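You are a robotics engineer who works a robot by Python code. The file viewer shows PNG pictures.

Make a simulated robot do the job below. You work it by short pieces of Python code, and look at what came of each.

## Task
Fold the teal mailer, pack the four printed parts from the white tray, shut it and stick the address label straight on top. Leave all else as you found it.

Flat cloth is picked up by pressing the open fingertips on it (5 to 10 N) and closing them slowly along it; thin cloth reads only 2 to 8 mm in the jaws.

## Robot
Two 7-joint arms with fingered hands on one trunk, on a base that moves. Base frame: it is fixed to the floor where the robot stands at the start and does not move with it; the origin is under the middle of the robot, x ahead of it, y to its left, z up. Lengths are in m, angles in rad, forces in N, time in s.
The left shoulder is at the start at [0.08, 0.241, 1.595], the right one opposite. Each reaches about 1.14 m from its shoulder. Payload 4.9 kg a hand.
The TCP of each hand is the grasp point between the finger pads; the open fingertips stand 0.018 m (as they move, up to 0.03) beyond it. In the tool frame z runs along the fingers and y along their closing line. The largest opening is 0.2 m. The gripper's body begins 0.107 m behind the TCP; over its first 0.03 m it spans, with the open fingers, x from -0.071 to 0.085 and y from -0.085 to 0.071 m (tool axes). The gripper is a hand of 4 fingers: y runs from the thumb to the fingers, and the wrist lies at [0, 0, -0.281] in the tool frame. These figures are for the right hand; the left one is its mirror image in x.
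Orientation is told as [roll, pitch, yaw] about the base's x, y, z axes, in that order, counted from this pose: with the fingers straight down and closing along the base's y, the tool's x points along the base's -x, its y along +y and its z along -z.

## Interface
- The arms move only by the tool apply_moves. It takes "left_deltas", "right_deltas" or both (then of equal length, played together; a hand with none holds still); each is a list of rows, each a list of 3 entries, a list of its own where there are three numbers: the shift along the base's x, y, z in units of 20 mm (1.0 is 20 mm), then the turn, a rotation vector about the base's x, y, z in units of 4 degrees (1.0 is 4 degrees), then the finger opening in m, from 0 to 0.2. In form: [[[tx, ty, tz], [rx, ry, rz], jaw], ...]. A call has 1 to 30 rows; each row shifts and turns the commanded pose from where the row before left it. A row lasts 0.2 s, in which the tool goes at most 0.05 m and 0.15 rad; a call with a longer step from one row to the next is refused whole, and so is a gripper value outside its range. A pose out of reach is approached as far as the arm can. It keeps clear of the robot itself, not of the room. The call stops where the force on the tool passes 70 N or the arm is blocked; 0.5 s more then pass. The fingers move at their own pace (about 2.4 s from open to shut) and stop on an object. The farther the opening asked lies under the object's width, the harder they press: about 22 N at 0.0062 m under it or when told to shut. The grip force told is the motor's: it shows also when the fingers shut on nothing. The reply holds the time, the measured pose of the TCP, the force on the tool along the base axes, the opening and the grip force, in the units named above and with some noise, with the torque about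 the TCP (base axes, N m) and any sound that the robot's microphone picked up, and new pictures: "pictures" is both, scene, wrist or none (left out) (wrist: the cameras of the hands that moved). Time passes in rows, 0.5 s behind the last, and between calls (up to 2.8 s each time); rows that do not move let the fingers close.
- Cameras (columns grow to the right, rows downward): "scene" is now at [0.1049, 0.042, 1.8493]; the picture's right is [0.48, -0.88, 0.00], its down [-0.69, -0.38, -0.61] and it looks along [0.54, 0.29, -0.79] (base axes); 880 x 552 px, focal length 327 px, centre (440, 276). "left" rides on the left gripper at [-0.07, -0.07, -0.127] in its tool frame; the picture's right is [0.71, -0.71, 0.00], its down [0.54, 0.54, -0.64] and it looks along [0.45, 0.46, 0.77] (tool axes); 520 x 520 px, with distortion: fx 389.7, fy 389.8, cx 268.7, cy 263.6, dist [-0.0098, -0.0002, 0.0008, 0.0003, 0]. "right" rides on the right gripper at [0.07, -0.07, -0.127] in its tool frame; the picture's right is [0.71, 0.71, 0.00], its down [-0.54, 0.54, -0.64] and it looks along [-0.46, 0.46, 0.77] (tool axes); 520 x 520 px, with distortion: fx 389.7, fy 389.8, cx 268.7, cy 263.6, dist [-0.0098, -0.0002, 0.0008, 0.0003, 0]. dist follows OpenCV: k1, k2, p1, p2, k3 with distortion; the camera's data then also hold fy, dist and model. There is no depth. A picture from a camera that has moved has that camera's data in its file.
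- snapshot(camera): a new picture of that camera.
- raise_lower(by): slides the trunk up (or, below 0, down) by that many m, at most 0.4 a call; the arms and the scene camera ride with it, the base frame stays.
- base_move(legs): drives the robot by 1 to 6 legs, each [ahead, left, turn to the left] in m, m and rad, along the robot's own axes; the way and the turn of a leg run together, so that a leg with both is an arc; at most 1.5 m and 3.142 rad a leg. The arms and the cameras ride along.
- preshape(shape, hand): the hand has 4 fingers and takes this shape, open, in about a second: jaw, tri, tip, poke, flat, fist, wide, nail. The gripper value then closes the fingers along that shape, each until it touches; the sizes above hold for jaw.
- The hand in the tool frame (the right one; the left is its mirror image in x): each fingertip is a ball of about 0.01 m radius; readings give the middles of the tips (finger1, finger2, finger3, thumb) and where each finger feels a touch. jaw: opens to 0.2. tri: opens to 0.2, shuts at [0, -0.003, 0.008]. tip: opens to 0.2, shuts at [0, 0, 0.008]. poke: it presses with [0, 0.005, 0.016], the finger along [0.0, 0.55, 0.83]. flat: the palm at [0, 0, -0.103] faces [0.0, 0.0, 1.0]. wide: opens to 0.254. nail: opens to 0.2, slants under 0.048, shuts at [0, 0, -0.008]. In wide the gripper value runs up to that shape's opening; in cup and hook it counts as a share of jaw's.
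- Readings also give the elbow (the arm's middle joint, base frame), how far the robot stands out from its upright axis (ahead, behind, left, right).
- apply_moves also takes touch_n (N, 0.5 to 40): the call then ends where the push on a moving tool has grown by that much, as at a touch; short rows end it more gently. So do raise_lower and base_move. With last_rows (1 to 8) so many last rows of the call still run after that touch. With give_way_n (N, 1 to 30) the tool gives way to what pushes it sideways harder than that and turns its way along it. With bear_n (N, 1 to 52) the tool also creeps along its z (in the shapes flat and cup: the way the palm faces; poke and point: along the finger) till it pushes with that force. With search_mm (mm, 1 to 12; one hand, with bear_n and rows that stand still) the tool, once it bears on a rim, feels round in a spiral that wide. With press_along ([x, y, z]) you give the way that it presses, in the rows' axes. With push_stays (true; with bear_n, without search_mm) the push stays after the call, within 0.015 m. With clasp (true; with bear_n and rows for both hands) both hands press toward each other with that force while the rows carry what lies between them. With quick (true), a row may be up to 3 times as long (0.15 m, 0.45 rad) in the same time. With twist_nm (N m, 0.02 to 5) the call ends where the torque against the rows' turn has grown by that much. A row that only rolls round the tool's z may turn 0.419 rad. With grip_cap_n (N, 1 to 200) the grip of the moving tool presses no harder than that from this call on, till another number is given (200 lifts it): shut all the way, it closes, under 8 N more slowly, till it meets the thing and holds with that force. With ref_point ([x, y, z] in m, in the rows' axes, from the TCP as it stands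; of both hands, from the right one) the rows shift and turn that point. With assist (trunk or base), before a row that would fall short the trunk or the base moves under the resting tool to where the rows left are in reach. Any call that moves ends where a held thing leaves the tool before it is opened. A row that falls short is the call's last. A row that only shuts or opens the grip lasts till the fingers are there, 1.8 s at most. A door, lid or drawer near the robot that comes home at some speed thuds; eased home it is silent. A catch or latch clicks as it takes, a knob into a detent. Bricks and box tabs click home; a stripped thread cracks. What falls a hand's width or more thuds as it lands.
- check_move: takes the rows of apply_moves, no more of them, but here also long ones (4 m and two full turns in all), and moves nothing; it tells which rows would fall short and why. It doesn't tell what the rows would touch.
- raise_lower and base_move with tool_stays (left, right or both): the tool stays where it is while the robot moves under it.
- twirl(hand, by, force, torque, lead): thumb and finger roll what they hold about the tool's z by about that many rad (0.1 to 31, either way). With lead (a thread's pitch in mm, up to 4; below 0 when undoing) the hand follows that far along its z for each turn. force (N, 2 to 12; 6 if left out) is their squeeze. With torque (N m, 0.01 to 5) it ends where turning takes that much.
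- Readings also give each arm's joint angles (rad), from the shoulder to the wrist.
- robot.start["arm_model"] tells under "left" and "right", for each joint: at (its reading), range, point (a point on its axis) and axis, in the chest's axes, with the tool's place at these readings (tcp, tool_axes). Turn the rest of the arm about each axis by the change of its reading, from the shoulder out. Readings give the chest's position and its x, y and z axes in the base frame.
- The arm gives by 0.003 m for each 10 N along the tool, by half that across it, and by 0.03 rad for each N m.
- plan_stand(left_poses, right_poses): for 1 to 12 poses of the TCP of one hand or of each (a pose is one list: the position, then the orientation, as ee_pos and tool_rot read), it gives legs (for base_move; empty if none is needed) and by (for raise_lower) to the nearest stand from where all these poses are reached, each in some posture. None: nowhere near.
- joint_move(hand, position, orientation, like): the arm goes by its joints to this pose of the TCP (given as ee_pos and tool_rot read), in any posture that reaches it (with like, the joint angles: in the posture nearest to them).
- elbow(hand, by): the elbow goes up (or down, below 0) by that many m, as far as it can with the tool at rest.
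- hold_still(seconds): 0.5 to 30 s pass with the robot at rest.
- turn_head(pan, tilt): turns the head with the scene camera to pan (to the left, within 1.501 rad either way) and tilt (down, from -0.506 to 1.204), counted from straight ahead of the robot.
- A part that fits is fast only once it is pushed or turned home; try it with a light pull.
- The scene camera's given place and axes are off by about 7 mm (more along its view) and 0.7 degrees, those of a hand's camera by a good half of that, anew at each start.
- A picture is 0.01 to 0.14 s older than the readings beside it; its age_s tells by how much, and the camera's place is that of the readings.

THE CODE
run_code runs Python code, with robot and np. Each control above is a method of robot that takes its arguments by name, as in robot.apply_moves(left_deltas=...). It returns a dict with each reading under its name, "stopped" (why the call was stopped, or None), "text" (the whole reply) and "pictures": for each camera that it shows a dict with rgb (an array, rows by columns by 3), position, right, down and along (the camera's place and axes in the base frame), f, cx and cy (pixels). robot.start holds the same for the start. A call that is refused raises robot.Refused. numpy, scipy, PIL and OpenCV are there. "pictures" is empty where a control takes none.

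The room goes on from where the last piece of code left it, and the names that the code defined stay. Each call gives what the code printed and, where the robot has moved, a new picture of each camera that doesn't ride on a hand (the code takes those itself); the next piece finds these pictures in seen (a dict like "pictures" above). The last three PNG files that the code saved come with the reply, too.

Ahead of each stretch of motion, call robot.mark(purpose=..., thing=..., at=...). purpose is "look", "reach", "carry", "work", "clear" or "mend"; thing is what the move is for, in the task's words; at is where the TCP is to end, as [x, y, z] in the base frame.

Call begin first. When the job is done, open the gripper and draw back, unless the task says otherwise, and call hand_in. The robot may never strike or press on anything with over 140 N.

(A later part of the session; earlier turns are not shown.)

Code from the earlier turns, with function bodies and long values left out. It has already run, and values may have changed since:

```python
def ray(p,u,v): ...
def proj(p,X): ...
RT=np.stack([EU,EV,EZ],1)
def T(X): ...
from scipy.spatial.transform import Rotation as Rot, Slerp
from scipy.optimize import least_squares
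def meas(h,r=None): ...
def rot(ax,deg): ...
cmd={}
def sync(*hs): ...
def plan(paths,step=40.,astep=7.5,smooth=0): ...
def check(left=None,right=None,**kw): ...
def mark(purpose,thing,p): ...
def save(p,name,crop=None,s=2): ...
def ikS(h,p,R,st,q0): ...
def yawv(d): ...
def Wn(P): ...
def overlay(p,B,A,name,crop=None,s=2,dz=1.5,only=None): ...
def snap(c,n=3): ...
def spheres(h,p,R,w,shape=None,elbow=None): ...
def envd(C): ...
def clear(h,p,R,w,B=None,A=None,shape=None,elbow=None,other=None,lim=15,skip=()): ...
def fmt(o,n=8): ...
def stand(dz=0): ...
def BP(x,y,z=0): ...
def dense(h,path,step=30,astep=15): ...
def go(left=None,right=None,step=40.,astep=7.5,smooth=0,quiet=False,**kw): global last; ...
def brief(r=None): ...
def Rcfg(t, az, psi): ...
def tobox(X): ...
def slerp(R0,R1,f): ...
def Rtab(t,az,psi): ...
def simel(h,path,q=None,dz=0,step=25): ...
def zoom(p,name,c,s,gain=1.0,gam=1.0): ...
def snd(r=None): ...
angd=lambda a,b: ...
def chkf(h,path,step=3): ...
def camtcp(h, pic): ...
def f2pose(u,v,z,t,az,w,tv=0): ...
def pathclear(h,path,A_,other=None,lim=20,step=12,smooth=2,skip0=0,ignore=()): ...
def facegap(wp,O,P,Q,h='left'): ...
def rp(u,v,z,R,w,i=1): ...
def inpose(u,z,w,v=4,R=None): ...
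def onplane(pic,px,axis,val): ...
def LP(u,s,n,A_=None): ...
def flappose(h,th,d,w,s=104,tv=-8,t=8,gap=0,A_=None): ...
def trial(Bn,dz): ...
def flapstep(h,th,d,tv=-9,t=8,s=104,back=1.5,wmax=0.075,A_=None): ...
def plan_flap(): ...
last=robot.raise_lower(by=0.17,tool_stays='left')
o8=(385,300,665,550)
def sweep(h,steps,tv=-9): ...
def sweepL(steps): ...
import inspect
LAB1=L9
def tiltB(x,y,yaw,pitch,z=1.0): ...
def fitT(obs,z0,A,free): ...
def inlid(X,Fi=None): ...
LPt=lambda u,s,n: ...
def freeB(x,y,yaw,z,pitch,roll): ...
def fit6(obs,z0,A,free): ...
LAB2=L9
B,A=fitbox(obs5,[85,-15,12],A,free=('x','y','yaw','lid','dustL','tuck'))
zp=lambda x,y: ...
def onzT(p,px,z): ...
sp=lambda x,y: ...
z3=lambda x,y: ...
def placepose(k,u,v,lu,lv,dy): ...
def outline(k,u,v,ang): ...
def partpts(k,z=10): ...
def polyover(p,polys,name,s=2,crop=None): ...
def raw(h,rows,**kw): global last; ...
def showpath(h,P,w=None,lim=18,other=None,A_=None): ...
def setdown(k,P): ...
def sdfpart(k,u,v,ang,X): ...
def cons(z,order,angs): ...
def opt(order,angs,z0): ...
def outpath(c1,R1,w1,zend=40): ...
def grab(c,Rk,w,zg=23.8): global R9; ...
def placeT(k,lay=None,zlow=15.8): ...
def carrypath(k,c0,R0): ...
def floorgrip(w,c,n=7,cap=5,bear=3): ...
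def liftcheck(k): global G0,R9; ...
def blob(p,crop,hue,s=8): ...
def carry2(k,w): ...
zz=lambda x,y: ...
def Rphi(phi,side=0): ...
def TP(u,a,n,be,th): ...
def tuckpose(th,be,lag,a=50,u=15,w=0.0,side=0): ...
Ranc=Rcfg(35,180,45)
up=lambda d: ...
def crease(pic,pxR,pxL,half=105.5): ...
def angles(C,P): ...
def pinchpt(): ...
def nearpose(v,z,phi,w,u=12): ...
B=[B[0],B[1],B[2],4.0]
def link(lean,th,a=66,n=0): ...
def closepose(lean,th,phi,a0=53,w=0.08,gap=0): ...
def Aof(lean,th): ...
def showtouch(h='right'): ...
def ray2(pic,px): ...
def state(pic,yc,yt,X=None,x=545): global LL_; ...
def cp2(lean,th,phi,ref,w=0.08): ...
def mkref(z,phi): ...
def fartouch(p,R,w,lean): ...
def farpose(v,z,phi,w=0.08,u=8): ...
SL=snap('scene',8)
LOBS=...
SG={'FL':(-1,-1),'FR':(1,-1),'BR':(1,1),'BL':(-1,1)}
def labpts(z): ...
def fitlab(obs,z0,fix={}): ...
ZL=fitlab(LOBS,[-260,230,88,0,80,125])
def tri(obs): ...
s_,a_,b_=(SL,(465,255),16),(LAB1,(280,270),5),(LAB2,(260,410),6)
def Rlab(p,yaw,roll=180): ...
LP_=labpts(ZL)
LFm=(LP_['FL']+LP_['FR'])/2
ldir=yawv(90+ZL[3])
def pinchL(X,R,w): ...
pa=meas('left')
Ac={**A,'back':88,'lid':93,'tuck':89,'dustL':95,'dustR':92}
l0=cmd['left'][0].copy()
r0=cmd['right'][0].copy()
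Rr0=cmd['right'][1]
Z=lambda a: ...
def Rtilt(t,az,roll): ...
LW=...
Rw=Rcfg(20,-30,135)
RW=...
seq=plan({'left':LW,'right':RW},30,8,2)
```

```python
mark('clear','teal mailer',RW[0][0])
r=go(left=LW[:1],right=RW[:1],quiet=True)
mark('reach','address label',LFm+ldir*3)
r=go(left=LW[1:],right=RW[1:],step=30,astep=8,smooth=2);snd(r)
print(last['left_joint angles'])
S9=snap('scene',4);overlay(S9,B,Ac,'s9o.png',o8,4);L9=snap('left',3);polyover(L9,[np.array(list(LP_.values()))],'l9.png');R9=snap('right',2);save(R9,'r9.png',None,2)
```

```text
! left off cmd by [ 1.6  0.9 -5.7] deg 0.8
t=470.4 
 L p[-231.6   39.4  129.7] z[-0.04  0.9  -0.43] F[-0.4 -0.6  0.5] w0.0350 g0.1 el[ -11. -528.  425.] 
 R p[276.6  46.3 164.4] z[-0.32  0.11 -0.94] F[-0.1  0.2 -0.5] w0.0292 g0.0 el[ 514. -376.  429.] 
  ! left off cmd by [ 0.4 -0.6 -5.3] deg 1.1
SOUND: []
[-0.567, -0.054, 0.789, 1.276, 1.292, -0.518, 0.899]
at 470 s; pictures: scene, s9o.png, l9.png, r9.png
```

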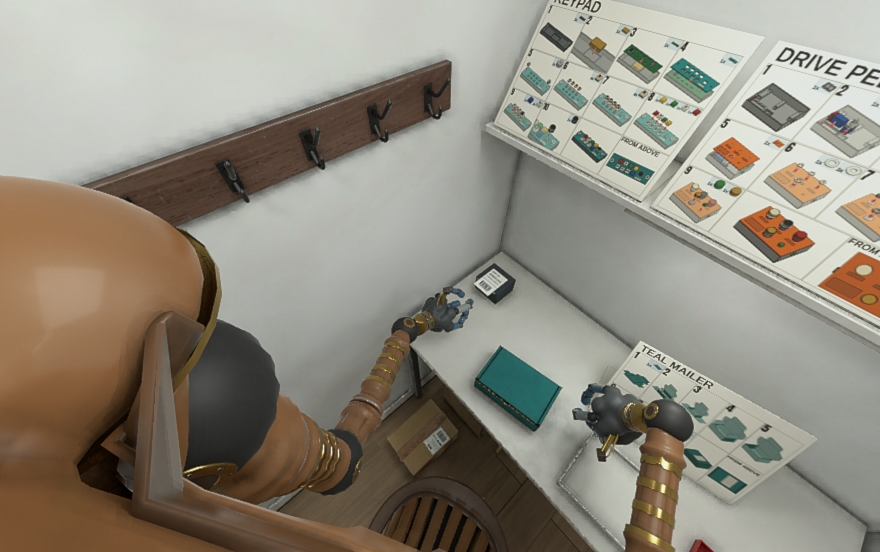

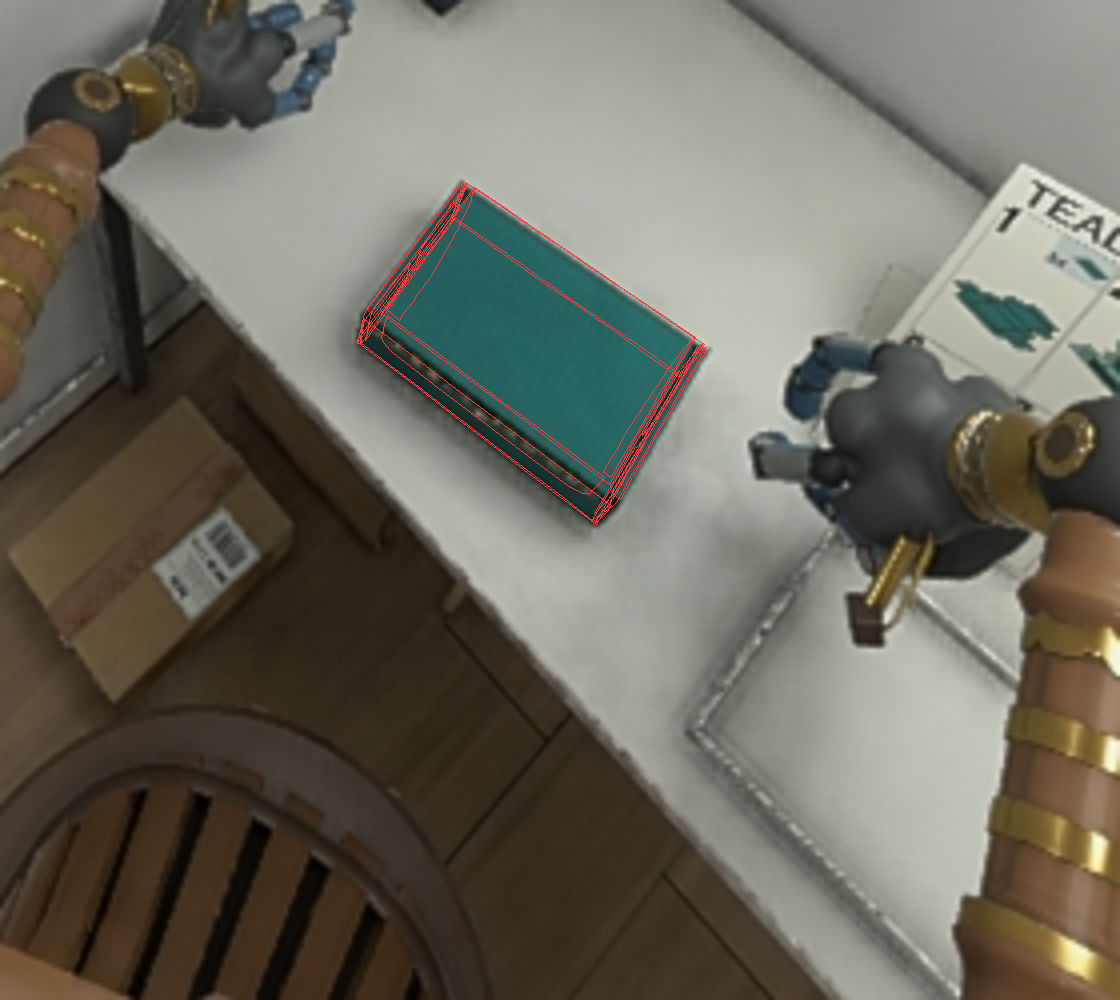

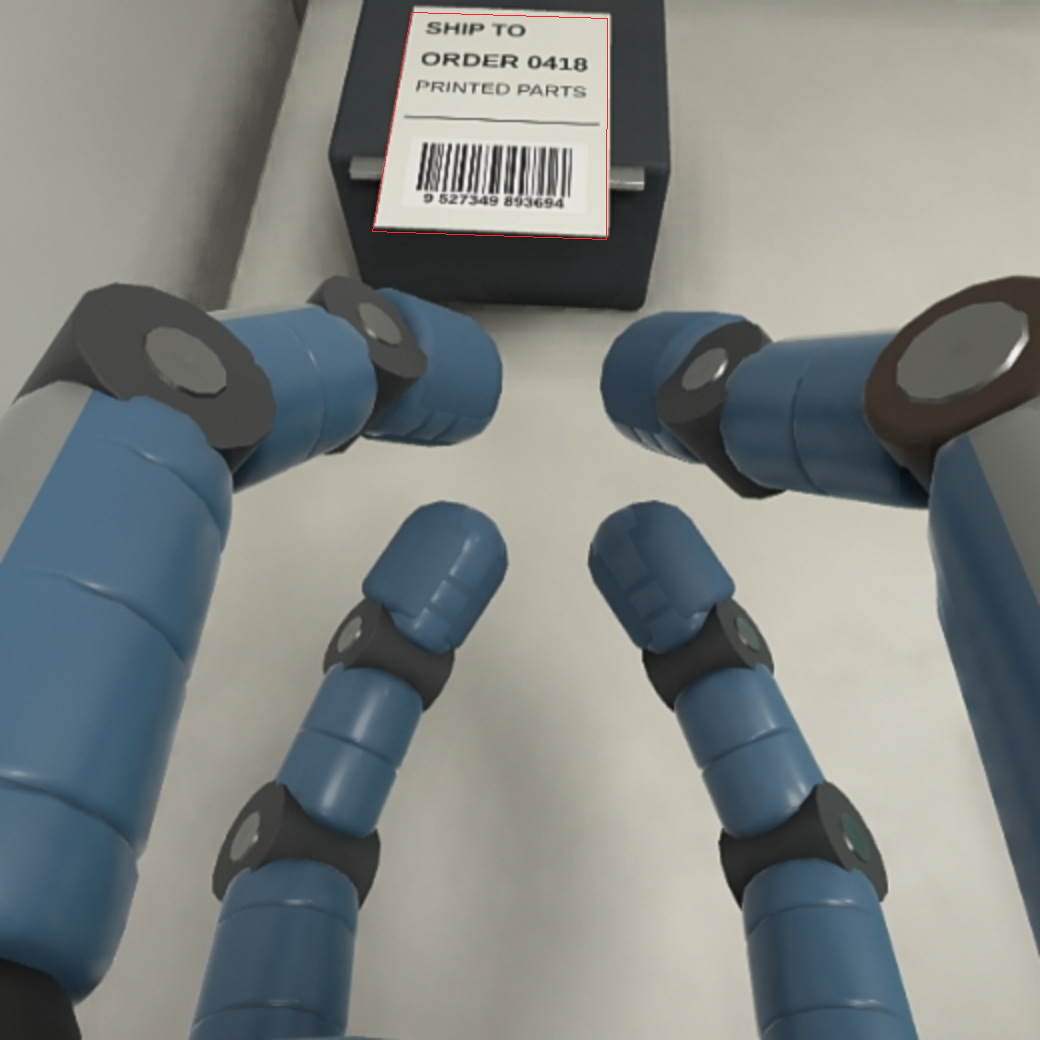

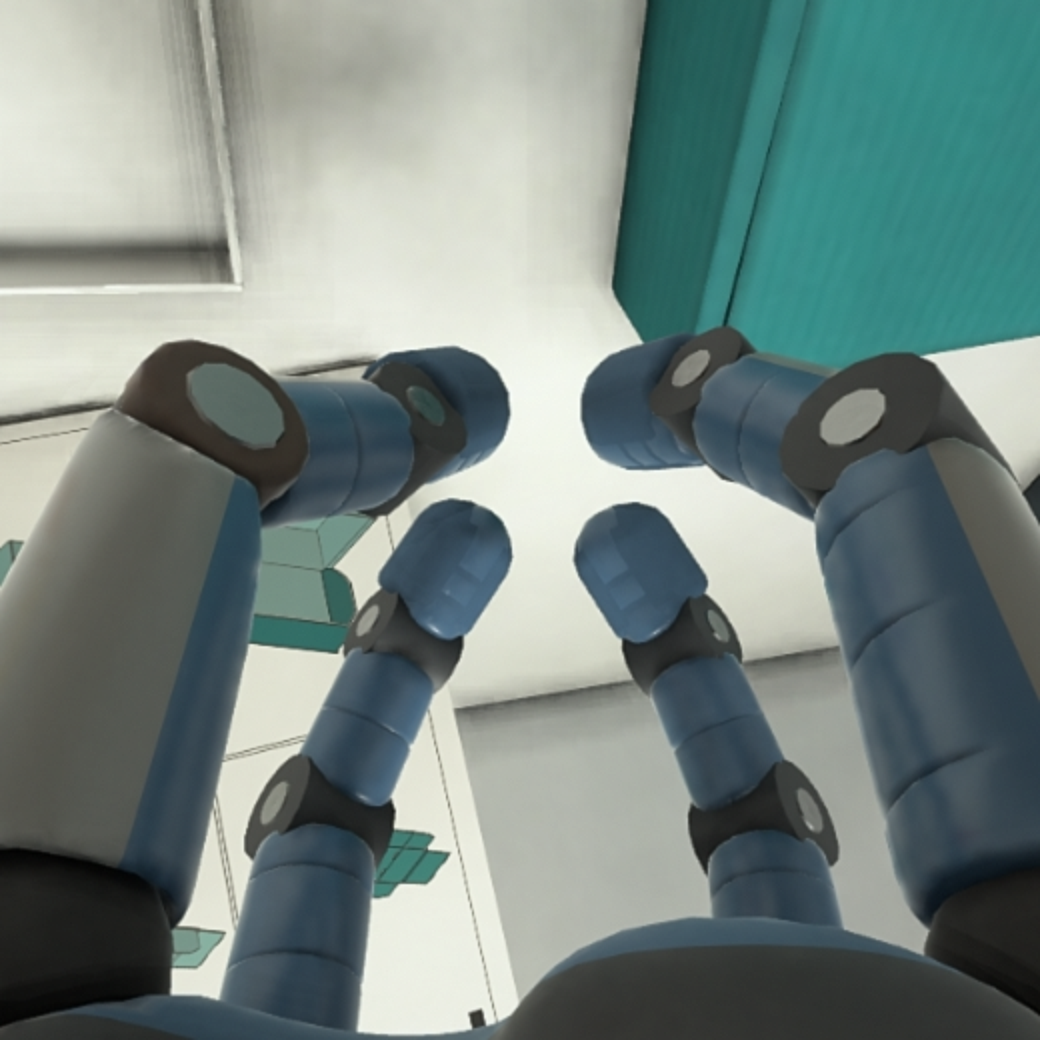

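```python
SBOX=S9;LAB3=L9
sync('left');cmd['left'][2]=0.035
Rg=Rlab(9,ZL[3]);grip=pinchL(LFm+ldir*9.5,Rg,0.035);pre=(grip[0]-ldir*38+[0,0,2],Rg,0.035)
print(grip[0].round(1),fmt(clear('left',*grip,lim=25),10))
Rq=Rlab(21,B[2]);pl=pinchL(BP(0,-47,111),Rq,0)
check(left=[pre,grip])
check(left=[(np.array([-60,10,160.]),Rq,0),(pl[0]+[0,0,25],Rq,0),pl])
def pose7(p,R):
    Rb_=RT@R;return list(Wn(p))+list(Rot.from_matrix(Rb_@np.diag([-1,1,-1])).as_euler('xyz'))
print(np.round(pose7(*meas('left')),3),last['left_ee_pos'],last['left_tool_rot'])
print(robot.plan_stand(left_poses=[pose7(*grip[:2]),pose7(*pl[:2])])['text'])
```

```text
[-254.   168.7   73.8] f4t-label:-11 f1t-label:-11 f4d-label:-6 f1d-label:-6 f4m-label:1 f1m-label:1 f2t-label:6 f3t-label:6 f4t-disp:9 f1t-disp:9
4 rows: left hand would fall short: row 3, 4 (row 3: the arm is stretched; short by 0.019 m and 0.052 rad; the last pose is in reach with the trunk moved by -0.15 m; with assist the robot looks for a place from which the rows are in reach)
left fingertips at the last pose, as now bent (base frame): [[0.789, 0.743, 0.941], [0.783, 0.741, 0.903], [0.794, 0.705, 0.903], [0.8, 0.706, 0.941]]
11 rows: every row is in reach
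left fingertips at the last pose, as now bent (base frame): [[0.666, 0.351, 0.978], [0.653, 0.345, 0.943], [0.67, 0.31, 0.943], [0.683, 0.316, 0.978]]
[ 0.666  0.664  0.98  -0.978 -0.683  1.488] [0.6657, 0.6639, 0.9797] [-0.978, -0.683, 1.488]
legs: []
by: -0.3
at 470 s; pictures: scene
```

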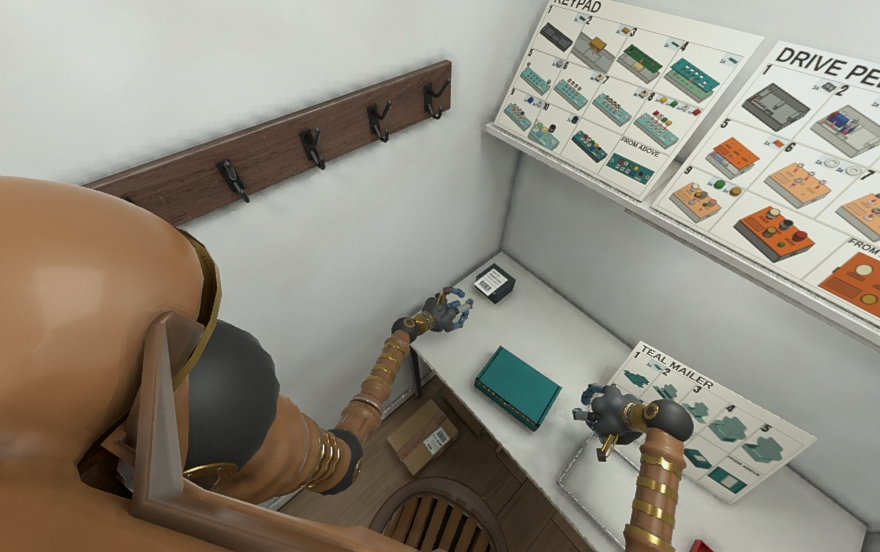

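```python
import inspect
S=snap('scene',4);Lp=snap('left',3);Rp=snap('right',3)
save(S,'s.png',None,2);save(Lp,'l.png',None,2);save(Rp,'r.png',None,2)
brief()
```

```text
t=470.4 
 L p[-231.6   39.4  129.7] z[-0.04  0.9  -0.43] F[-0.4 -0.6  0.5] w0.0350 g0.1 el[ -11. -528.  425.] 
 R p[276.6  46.3 164.4] z[-0.32  0.11 -0.94] F[-0.1  0.2 -0.5] w0.0292 g0.0 el[ 514. -376.  429.]
at 470 s; pictures: s.png, l.png, r.png
```

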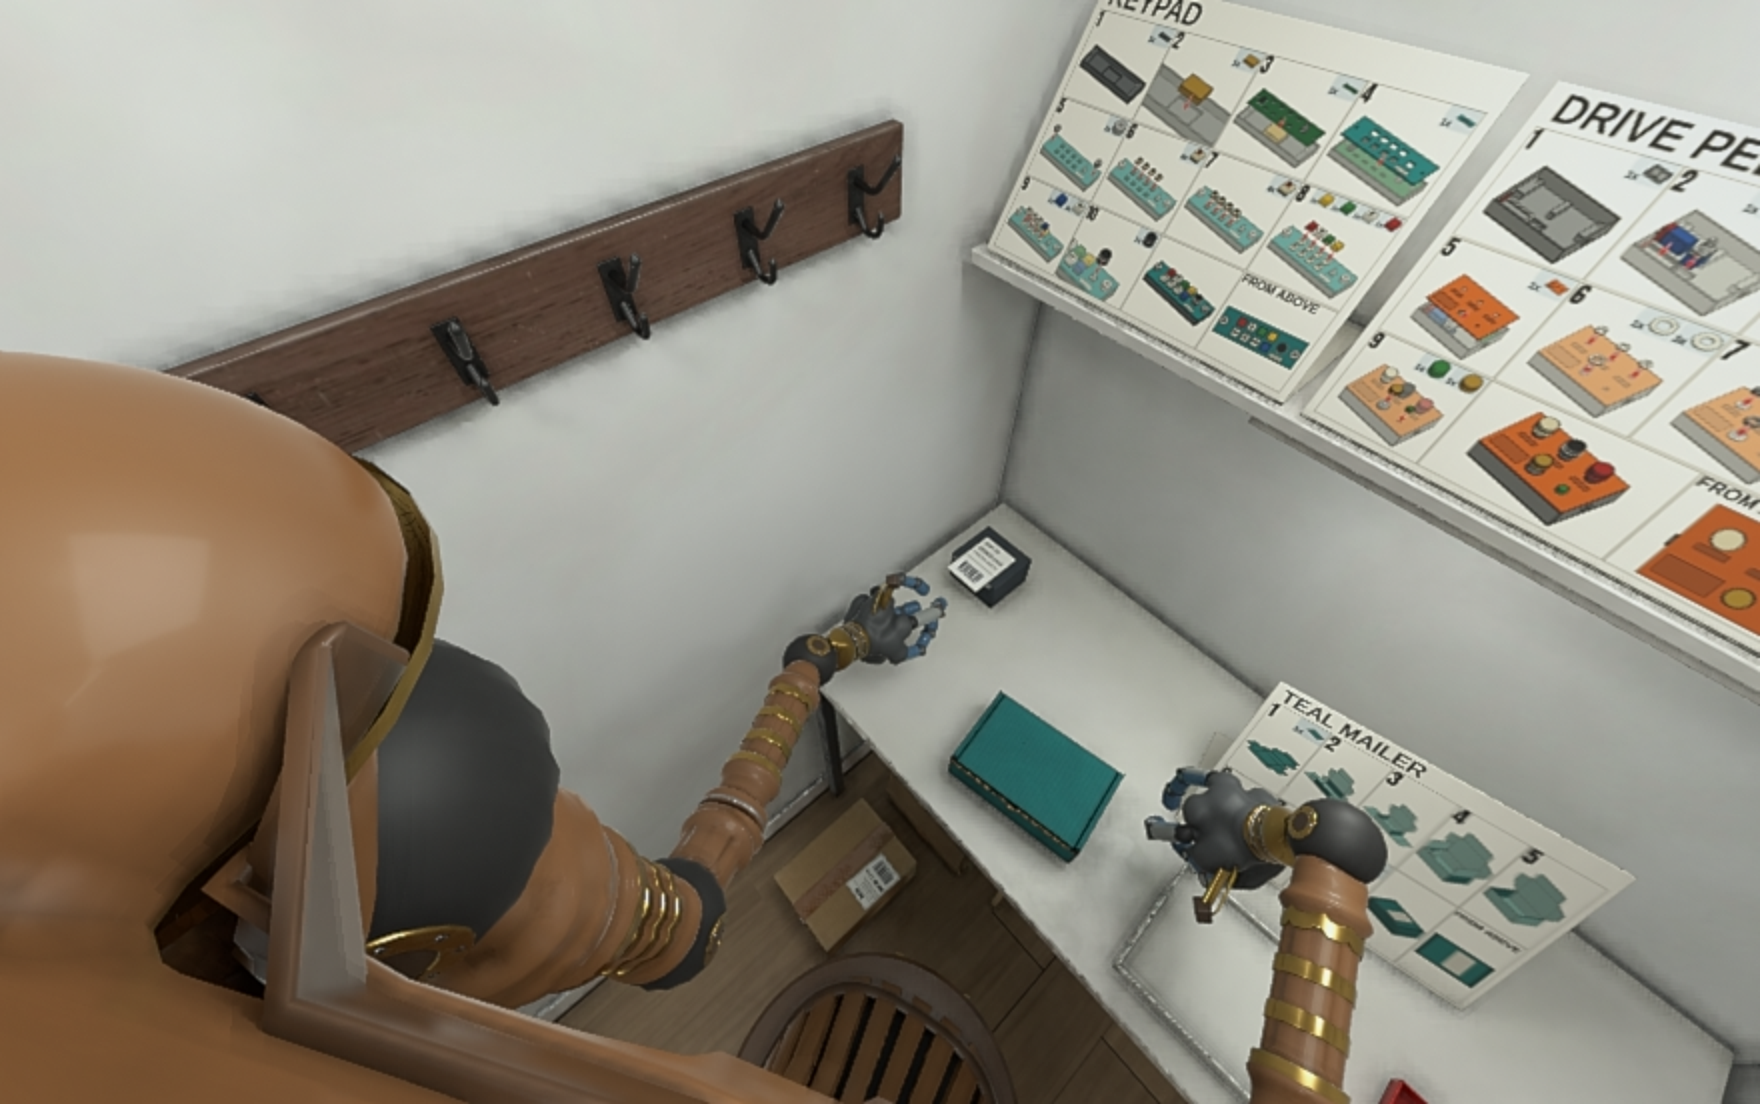

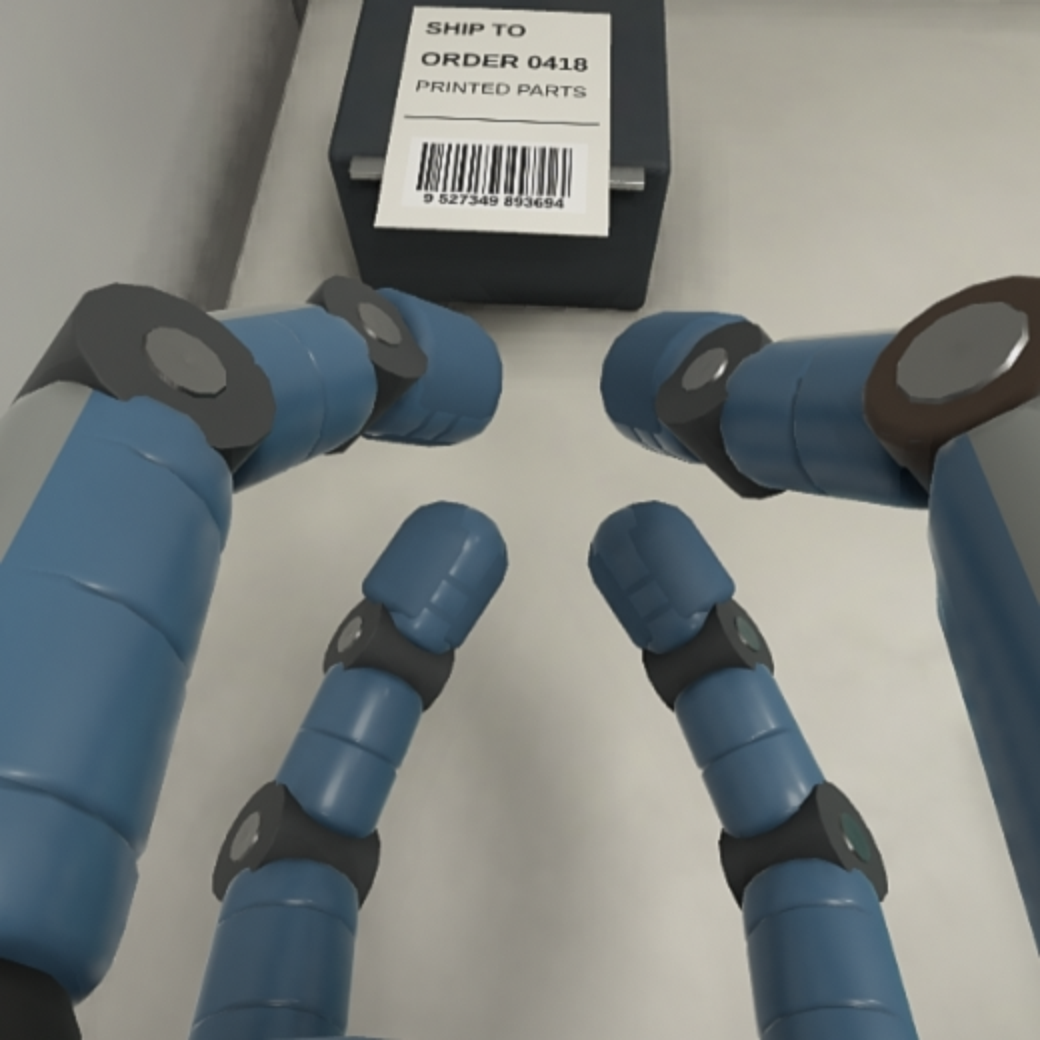

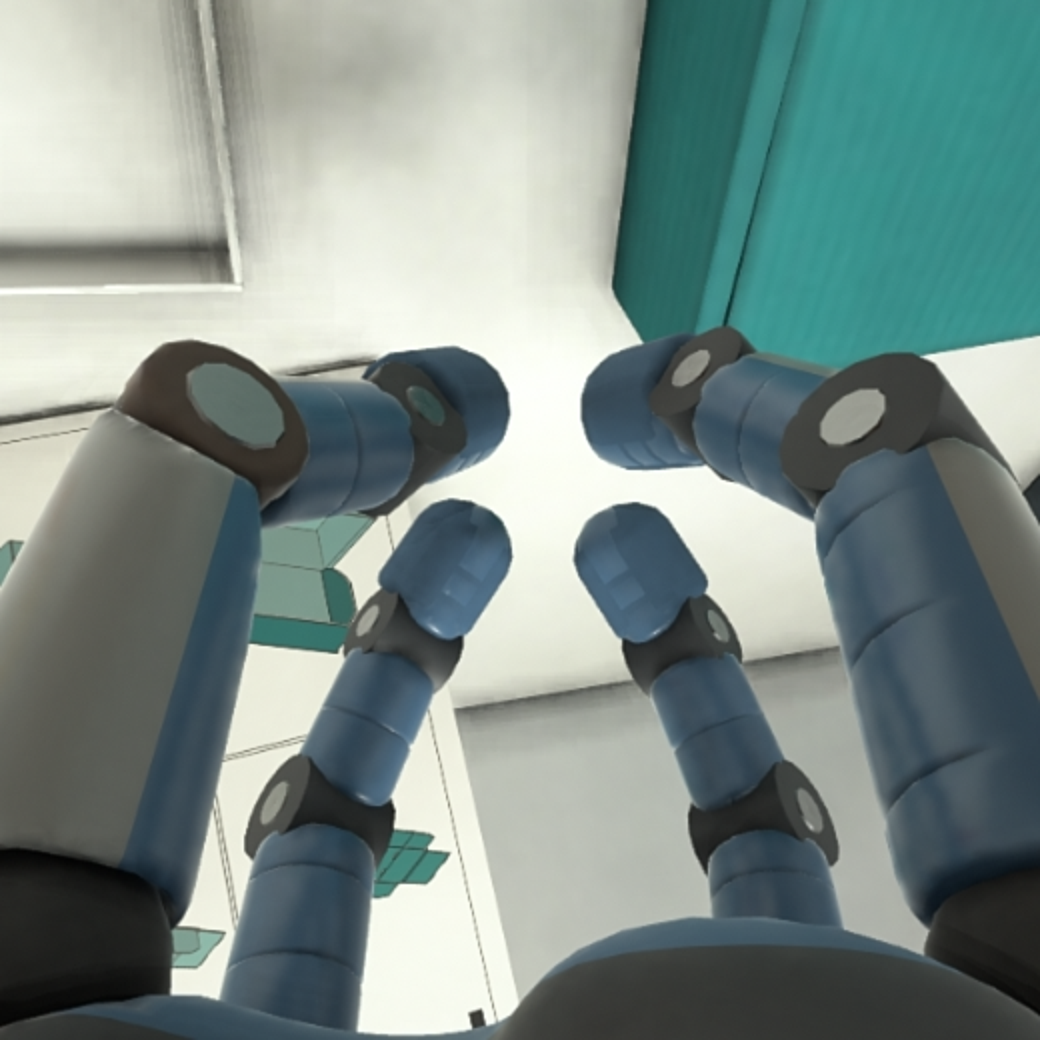

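```python
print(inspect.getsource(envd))
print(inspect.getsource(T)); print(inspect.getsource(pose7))
print({k:(np.round(v,3) if not isinstance(v,(str,dict,type(None))) else None) for k,v in last.items() if any(t in k for t in ('chest','stand','base','reach','trunk','head'))})
print(last['text'][:2500])
check(left=[pre,grip])
print(robot.plan_stand(left_poses=[pose7(*grip[:2]),pose7(*pl[:2])]))
```

```text
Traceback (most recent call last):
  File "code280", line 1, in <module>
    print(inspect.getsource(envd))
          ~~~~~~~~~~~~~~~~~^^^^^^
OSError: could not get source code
at 470 s; pictures: none, as the robot has not moved
```

```python
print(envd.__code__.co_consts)
print(last['text'][:3000])
check(left=[pre,grip])
print(robot.plan_stand(left_poses=[pose7(*grip[:2]),pose7(*pl[:2])]))
print(Wn([0,0,0]))
```

```text
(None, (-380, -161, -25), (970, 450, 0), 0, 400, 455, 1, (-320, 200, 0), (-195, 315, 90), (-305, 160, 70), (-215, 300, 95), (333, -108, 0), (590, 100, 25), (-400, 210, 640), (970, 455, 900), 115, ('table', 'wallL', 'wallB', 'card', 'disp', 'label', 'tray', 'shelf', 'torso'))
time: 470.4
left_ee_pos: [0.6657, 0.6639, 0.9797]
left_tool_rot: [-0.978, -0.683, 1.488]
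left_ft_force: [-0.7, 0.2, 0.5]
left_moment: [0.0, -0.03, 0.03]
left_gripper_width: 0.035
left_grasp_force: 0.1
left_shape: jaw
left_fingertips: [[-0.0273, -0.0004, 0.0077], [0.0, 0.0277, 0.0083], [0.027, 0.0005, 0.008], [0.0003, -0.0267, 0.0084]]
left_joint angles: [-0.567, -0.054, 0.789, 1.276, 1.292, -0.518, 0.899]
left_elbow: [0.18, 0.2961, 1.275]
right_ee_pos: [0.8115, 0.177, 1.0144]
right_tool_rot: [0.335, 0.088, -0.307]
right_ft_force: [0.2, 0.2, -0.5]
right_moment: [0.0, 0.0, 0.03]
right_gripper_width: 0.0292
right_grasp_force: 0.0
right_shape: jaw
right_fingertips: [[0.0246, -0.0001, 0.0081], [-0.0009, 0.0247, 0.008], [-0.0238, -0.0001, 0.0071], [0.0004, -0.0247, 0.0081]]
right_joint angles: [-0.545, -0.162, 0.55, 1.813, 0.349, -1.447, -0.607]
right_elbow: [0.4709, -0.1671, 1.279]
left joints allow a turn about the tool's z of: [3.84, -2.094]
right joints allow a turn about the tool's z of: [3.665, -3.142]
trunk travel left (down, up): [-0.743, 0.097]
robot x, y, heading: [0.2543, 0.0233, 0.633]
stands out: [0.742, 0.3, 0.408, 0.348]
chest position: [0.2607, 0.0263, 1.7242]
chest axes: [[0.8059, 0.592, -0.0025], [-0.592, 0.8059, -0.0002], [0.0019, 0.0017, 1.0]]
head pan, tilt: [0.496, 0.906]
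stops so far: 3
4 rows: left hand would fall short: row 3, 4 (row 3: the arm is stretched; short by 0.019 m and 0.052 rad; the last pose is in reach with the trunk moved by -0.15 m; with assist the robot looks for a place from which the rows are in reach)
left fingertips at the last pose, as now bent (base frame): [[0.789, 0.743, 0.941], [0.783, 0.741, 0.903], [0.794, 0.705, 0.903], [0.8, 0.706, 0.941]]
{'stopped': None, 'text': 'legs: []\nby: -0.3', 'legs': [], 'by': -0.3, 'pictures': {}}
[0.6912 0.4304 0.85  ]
at 470 s; pictures: scene
```

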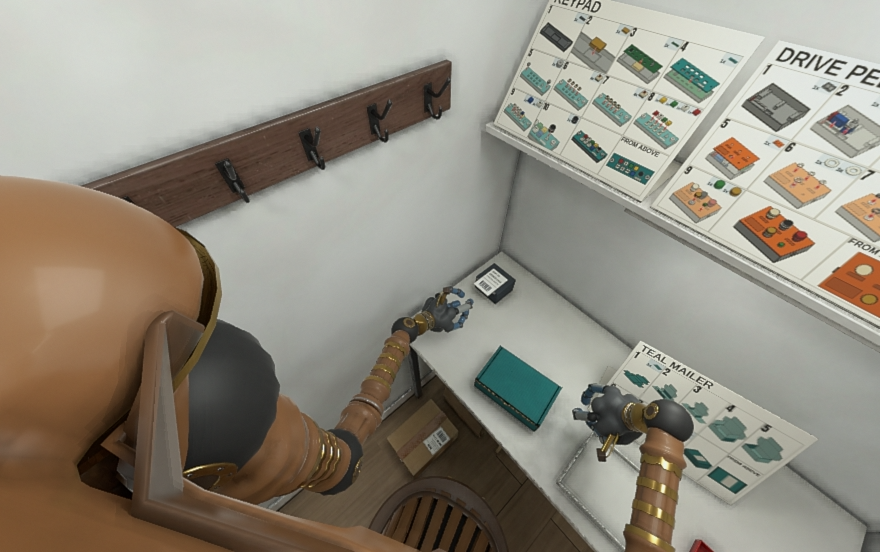

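```python
mark('reach','address label',grip[0])
last=robot.raise_lower(by=-0.15,tool_stays='both')
print(last['stopped']);brief();sync()
print(last['chest position'],last['left_joint angles'])
check(left=[pre,grip])
```

```text
None
t=473.1 
 L p[-232.3   39.8  129.5] z[-0.04  0.9  -0.43] F[ 0.4 -0.4  0.5] w0.0350 g0.1 el[ -20. -578.  283.] 
 R p[276.8  46.2 164.6] z[-0.32  0.11 -0.94] F[0.7 0.5 0.2] w0.0292 g0.1 el[ 492. -354.  276.] 
[0.26, 0.0261, 1.5771] [-0.604, -0.175, 0.75, 1.733, 0.826, -0.648, 1.559]
4 rows: every row is in reach
left fingertips at the last pose, as now bent (base frame): [[0.789, 0.742, 0.941], [0.783, 0.74, 0.904], [0.794, 0.704, 0.904], [0.8, 0.706, 0.941]]
at 473 s; pictures: scene
```

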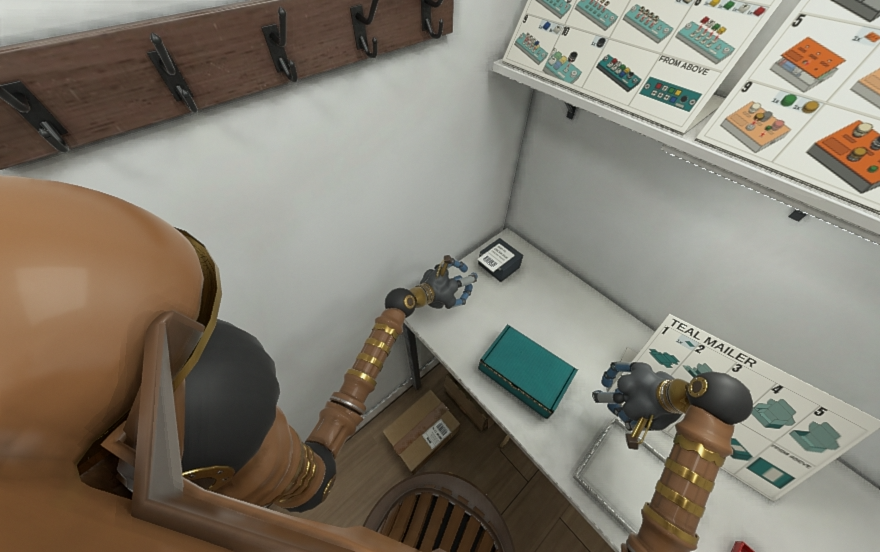

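```python
print(fmt(pathclear('left',[pre,grip],Ac,lim=30)))
pull=(grip[0]+np.array([0,-45,25]),grip[1],0)
up=(np.array([-200,20,150.]),Rlab(16,3),0)
prep=pinchL(BP(0,-47,150),Rlab(21,B[2]),0)
check(left=[pre,grip,pull,up,prep,pl])
print(fmt(pathclear('left',[pre,grip,pull,up,prep,pl],Ac,lim=30)))
SB2=snap('scene',6)
zoom(SB2,'sb.png',(465,315,590,425),8)
overlay(SB2,B,Ac,'sbo.png',(465,315,590,425),8)
```

```text
f4t-label:-11 f1t-label:-11 f4d-label:-6 f1d-label:-6 f1m-label:1 f4m-label:1 f2t-label:5 f3t-label:5
19 rows: left hand would fall short: row 17, 19 (row 17: the arm would meet the robot's body; short by 0.028 m and 0.017 rad; the last pose is in reach with the trunk moved by -0.05 m; with assist the robot looks for a place from which the rows are in reach)
left fingertips at the last pose, as now bent (base frame): [[0.667, 0.35, 0.978], [0.654, 0.344, 0.943], [0.671, 0.309, 0.943], [0.683, 0.316, 0.978]]
f4t-label:-11 f1t-label:-11 f2t-label:-11 f3t-label:-11 f4d-label:-11 f1d-label:-11 f3d-label:-5 f2d-label:-5
at 473 s; pictures: scene, sb.png, sbo.png
```

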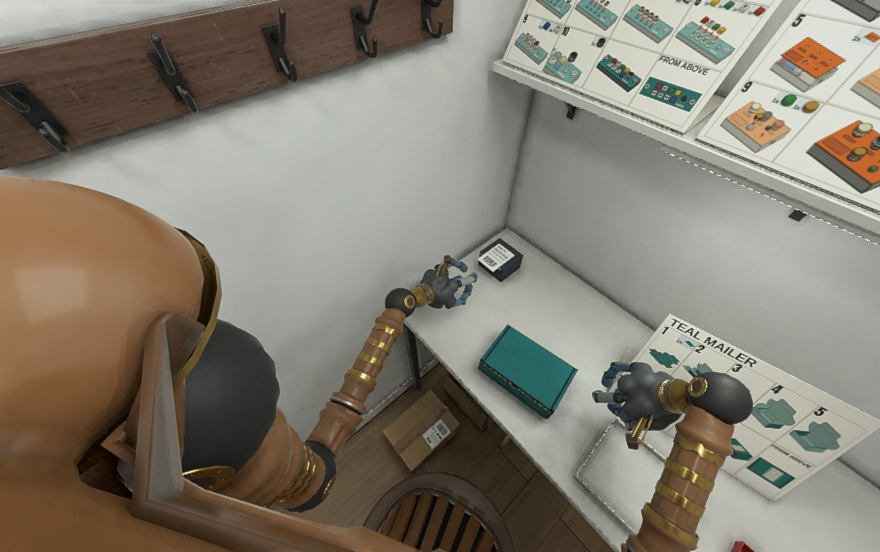

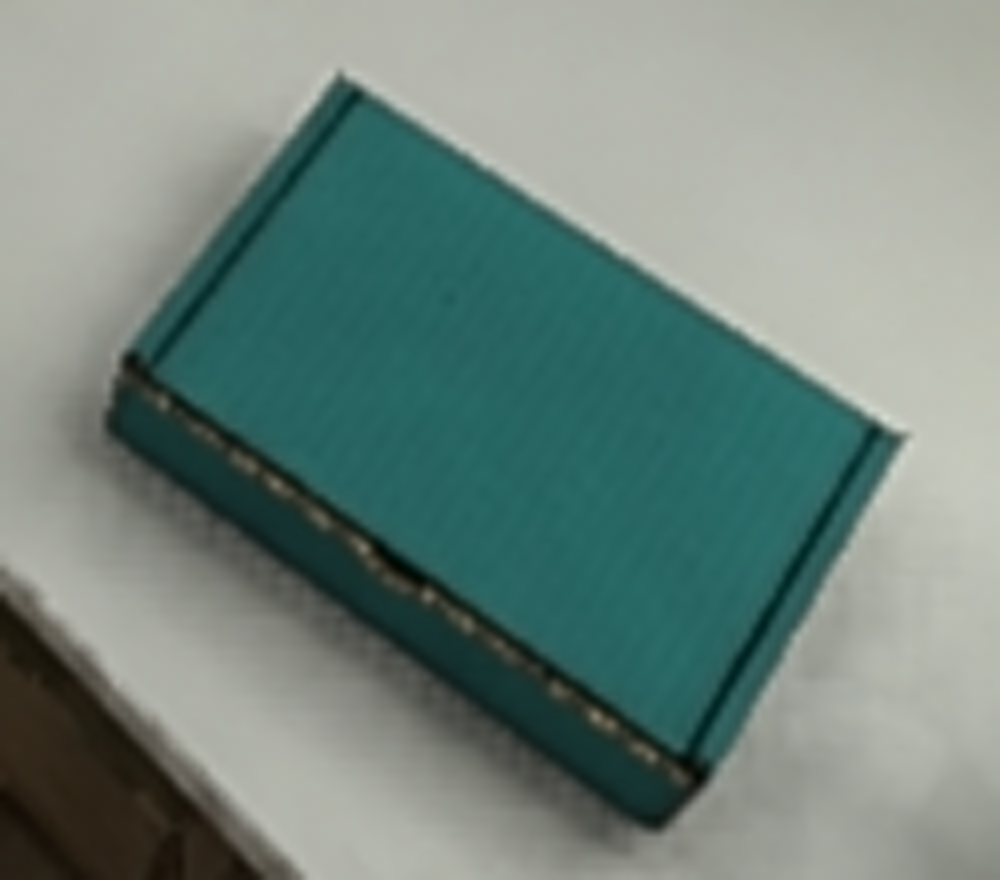

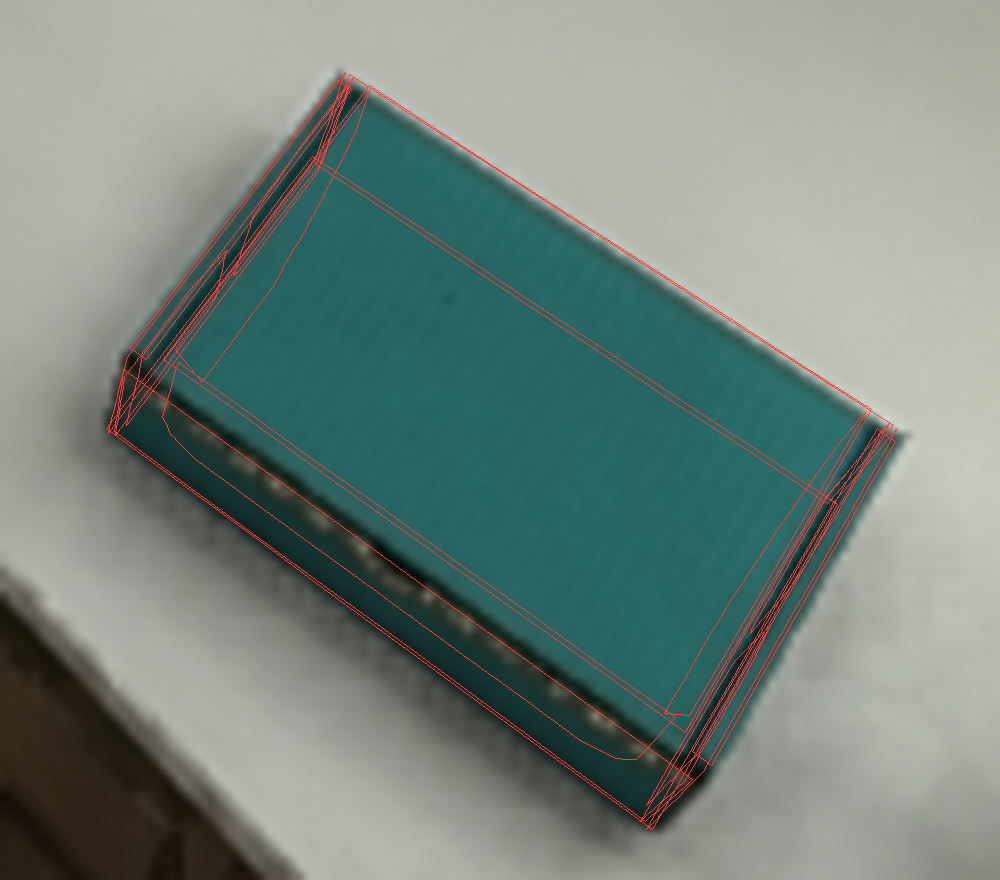

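```python
org=np.array([465,315.])
for k,px,z in (('BL',(362,95),76),('BR',(870,428),76),('FR',(683,757),72),('FL',(158,368),72),('oBL',(340,72),76.5),('oBR',(908,435),76.5),('oFR',(714,770),76.5),('oFL',(128,350),76.5)):
    print(k,tobox(onzT(SB2,org+np.array(px)/8,z)).round(1))
mark('reach','address label',grip[0])
r=go(left=[(pre[0]+[0,-25,4],Rlab(12,1.0),0.035),pre],step=30,astep=6,smooth=1)
LA=snap('left',4);polyover(LA,[[LP_[k] for k in('FL','FR','BR','BL')]],'la.png');save(LA,'la0.png',None,2)
```

```text
BL [-103.8   70.3   76. ]
BR [106.2  68.8  76. ]
FR [107.  -72.8  72. ]
FL [-103.7  -69.3   72. ]
oBL [-115.7   73.3   76.5]
oBR [117.8  74.5  76.5]
oFR [116.5 -72.   76.5]
oFL [-115.2  -72.3   76.5]
t=475.1 
 L p[-253.   129.7   75.3] z[-0.01  0.99 -0.16] F[ 0.4 -0.3 -0.1] w0.0350 g0.0 el[   2. -438.  287.] 
 R p[276.9  46.3 164. ] z[-0.32  0.11 -0.94] F[-0.2  0.5  0.5] w0.0292 g0.0 el[ 489. -356.  279.]
at 475 s; pictures: scene, la.png, la0.png
```

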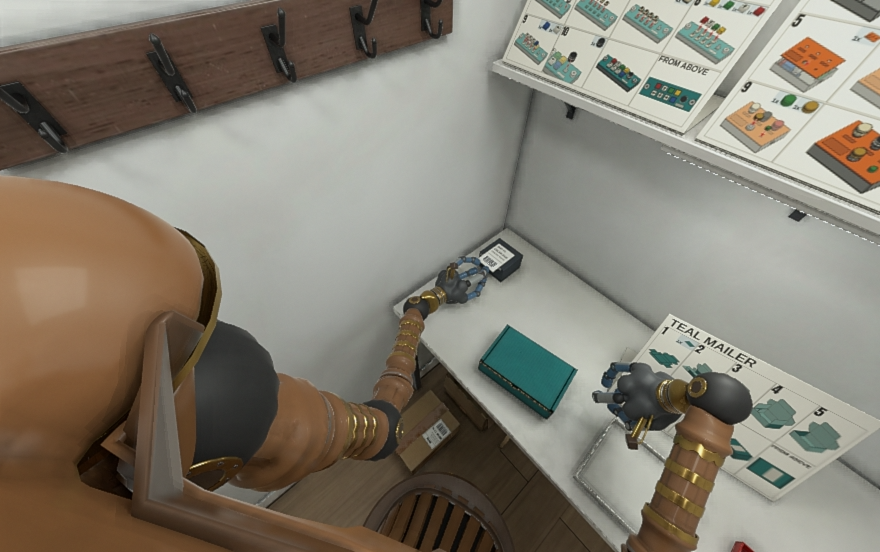

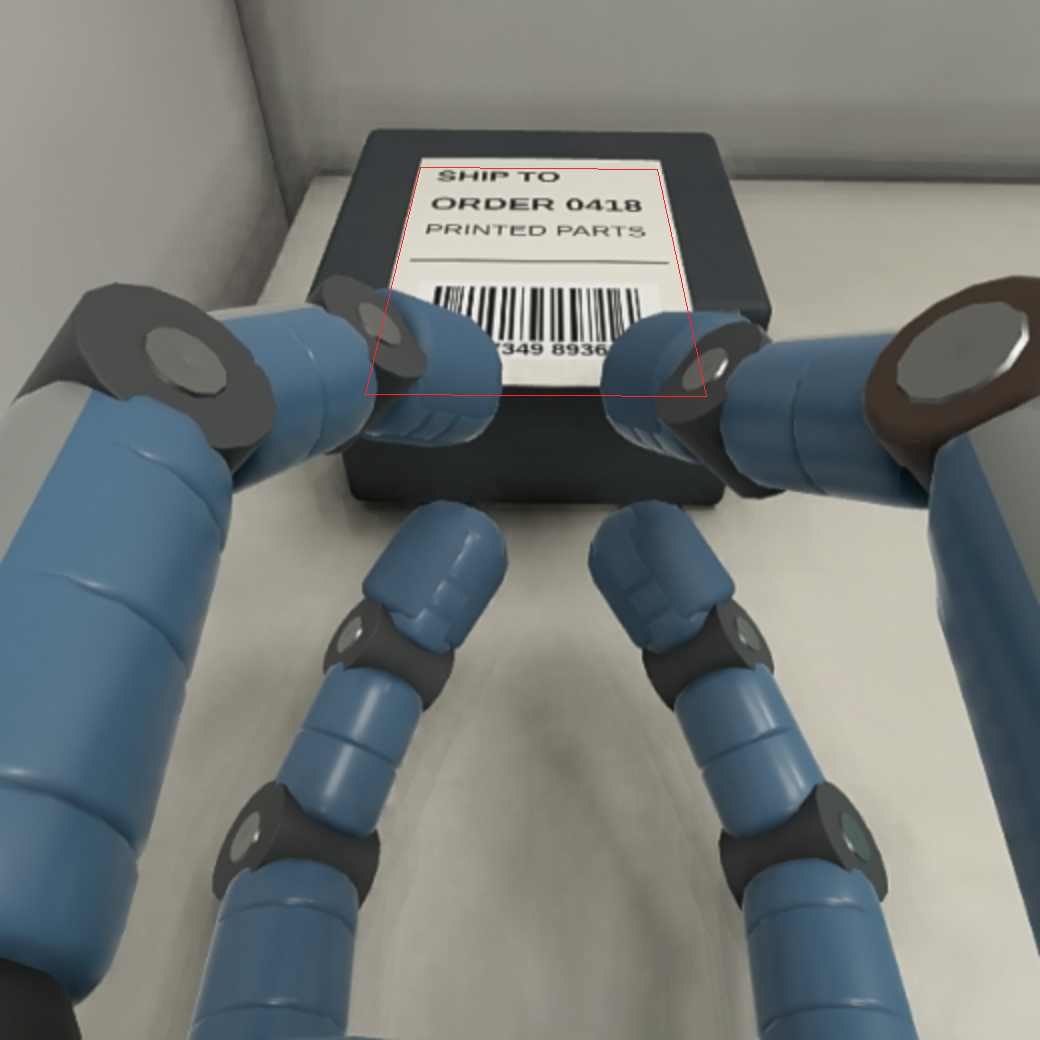

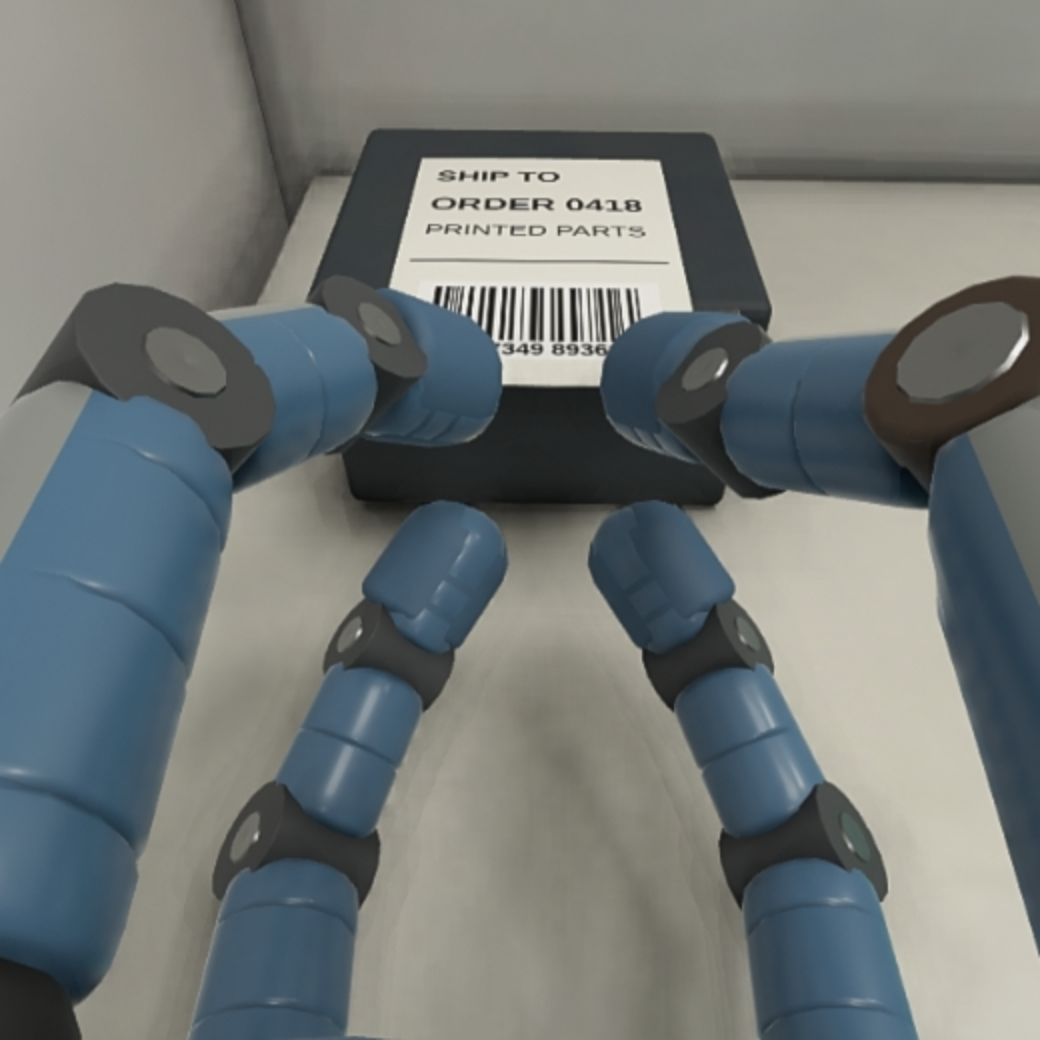

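```python
zoom(SB2,'sl.png',(470,230,530,290),14)
obs=[(Lp,(0,0),2,{'BL':(414,6),'BR':(610,13),'FR':(609,236),'FL':(374,226)}),(LA,(0,0),2,{'BL':(421,157),'BR':(661,160)})]
Z2=fitlab(obs,list(ZL),{})
Z3=fitlab(obs,list(ZL),{4:76.2,5:114.3})
for Z in (ZL,Z2,Z3):
    P_=labpts(Z);m=(P_['FL']+P_['FR'])/2;print(m.round(1),np.array(proj(LA,Wn(m)))*2)
    print({k:((np.array(proj(SB2,Wn(v)))-[470,230])*14).round().tolist() for k,v in P_.items()})
for z in (70,72.7,75,77): print(z,onzT(LA,np.array([550,386.5])/2,z).round(1),onzT(Lp,np.array([493,231])/2,z).round(1))
```

```text
centre [-253.6  220.7   77.2] yaw 0.5 size 75.4 x 114.4 [] [0.6 0.4 0.5 0.5 1.  0.4]
centre [-253.7  221.4   76.7] yaw 0.5 size 76.2 x 114.3 [] [1.  0.2 0.8 0.7 0.9 0.6]
[-253.9  166.2   72.7] [535.7992 395.2924]
{'FL': [111.0, 413.0], 'FR': [331.0, 589.0], 'BR': [633.0, 358.0], 'BL': [413.0, 196.0]}
[-253.1  163.5   77.2] [539.4133 386.884 ]
{'FL': [109.0, 410.0], 'FR': [326.0, 584.0], 'BR': [629.0, 354.0], 'BL': [412.0, 194.0]}
[-253.2  164.2   76.7] [538.9918 386.31  ]
{'FL': [110.0, 409.0], 'FR': [329.0, 584.0], 'BR': [631.0, 355.0], 'BL': [412.0, 193.0]}
70 [-250.7  172.7   70. ] [-253.3  170.7   70. ]
72.7 [-250.7  169.3   72.7] [-252.9  168.    72.7]
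75 [-250.8  166.4   75. ] [-252.7  165.6   75. ]
77 [-250.8  163.9   77. ] [-252.4  163.6   77. ]
at 475 s; pictures: sl.png
```

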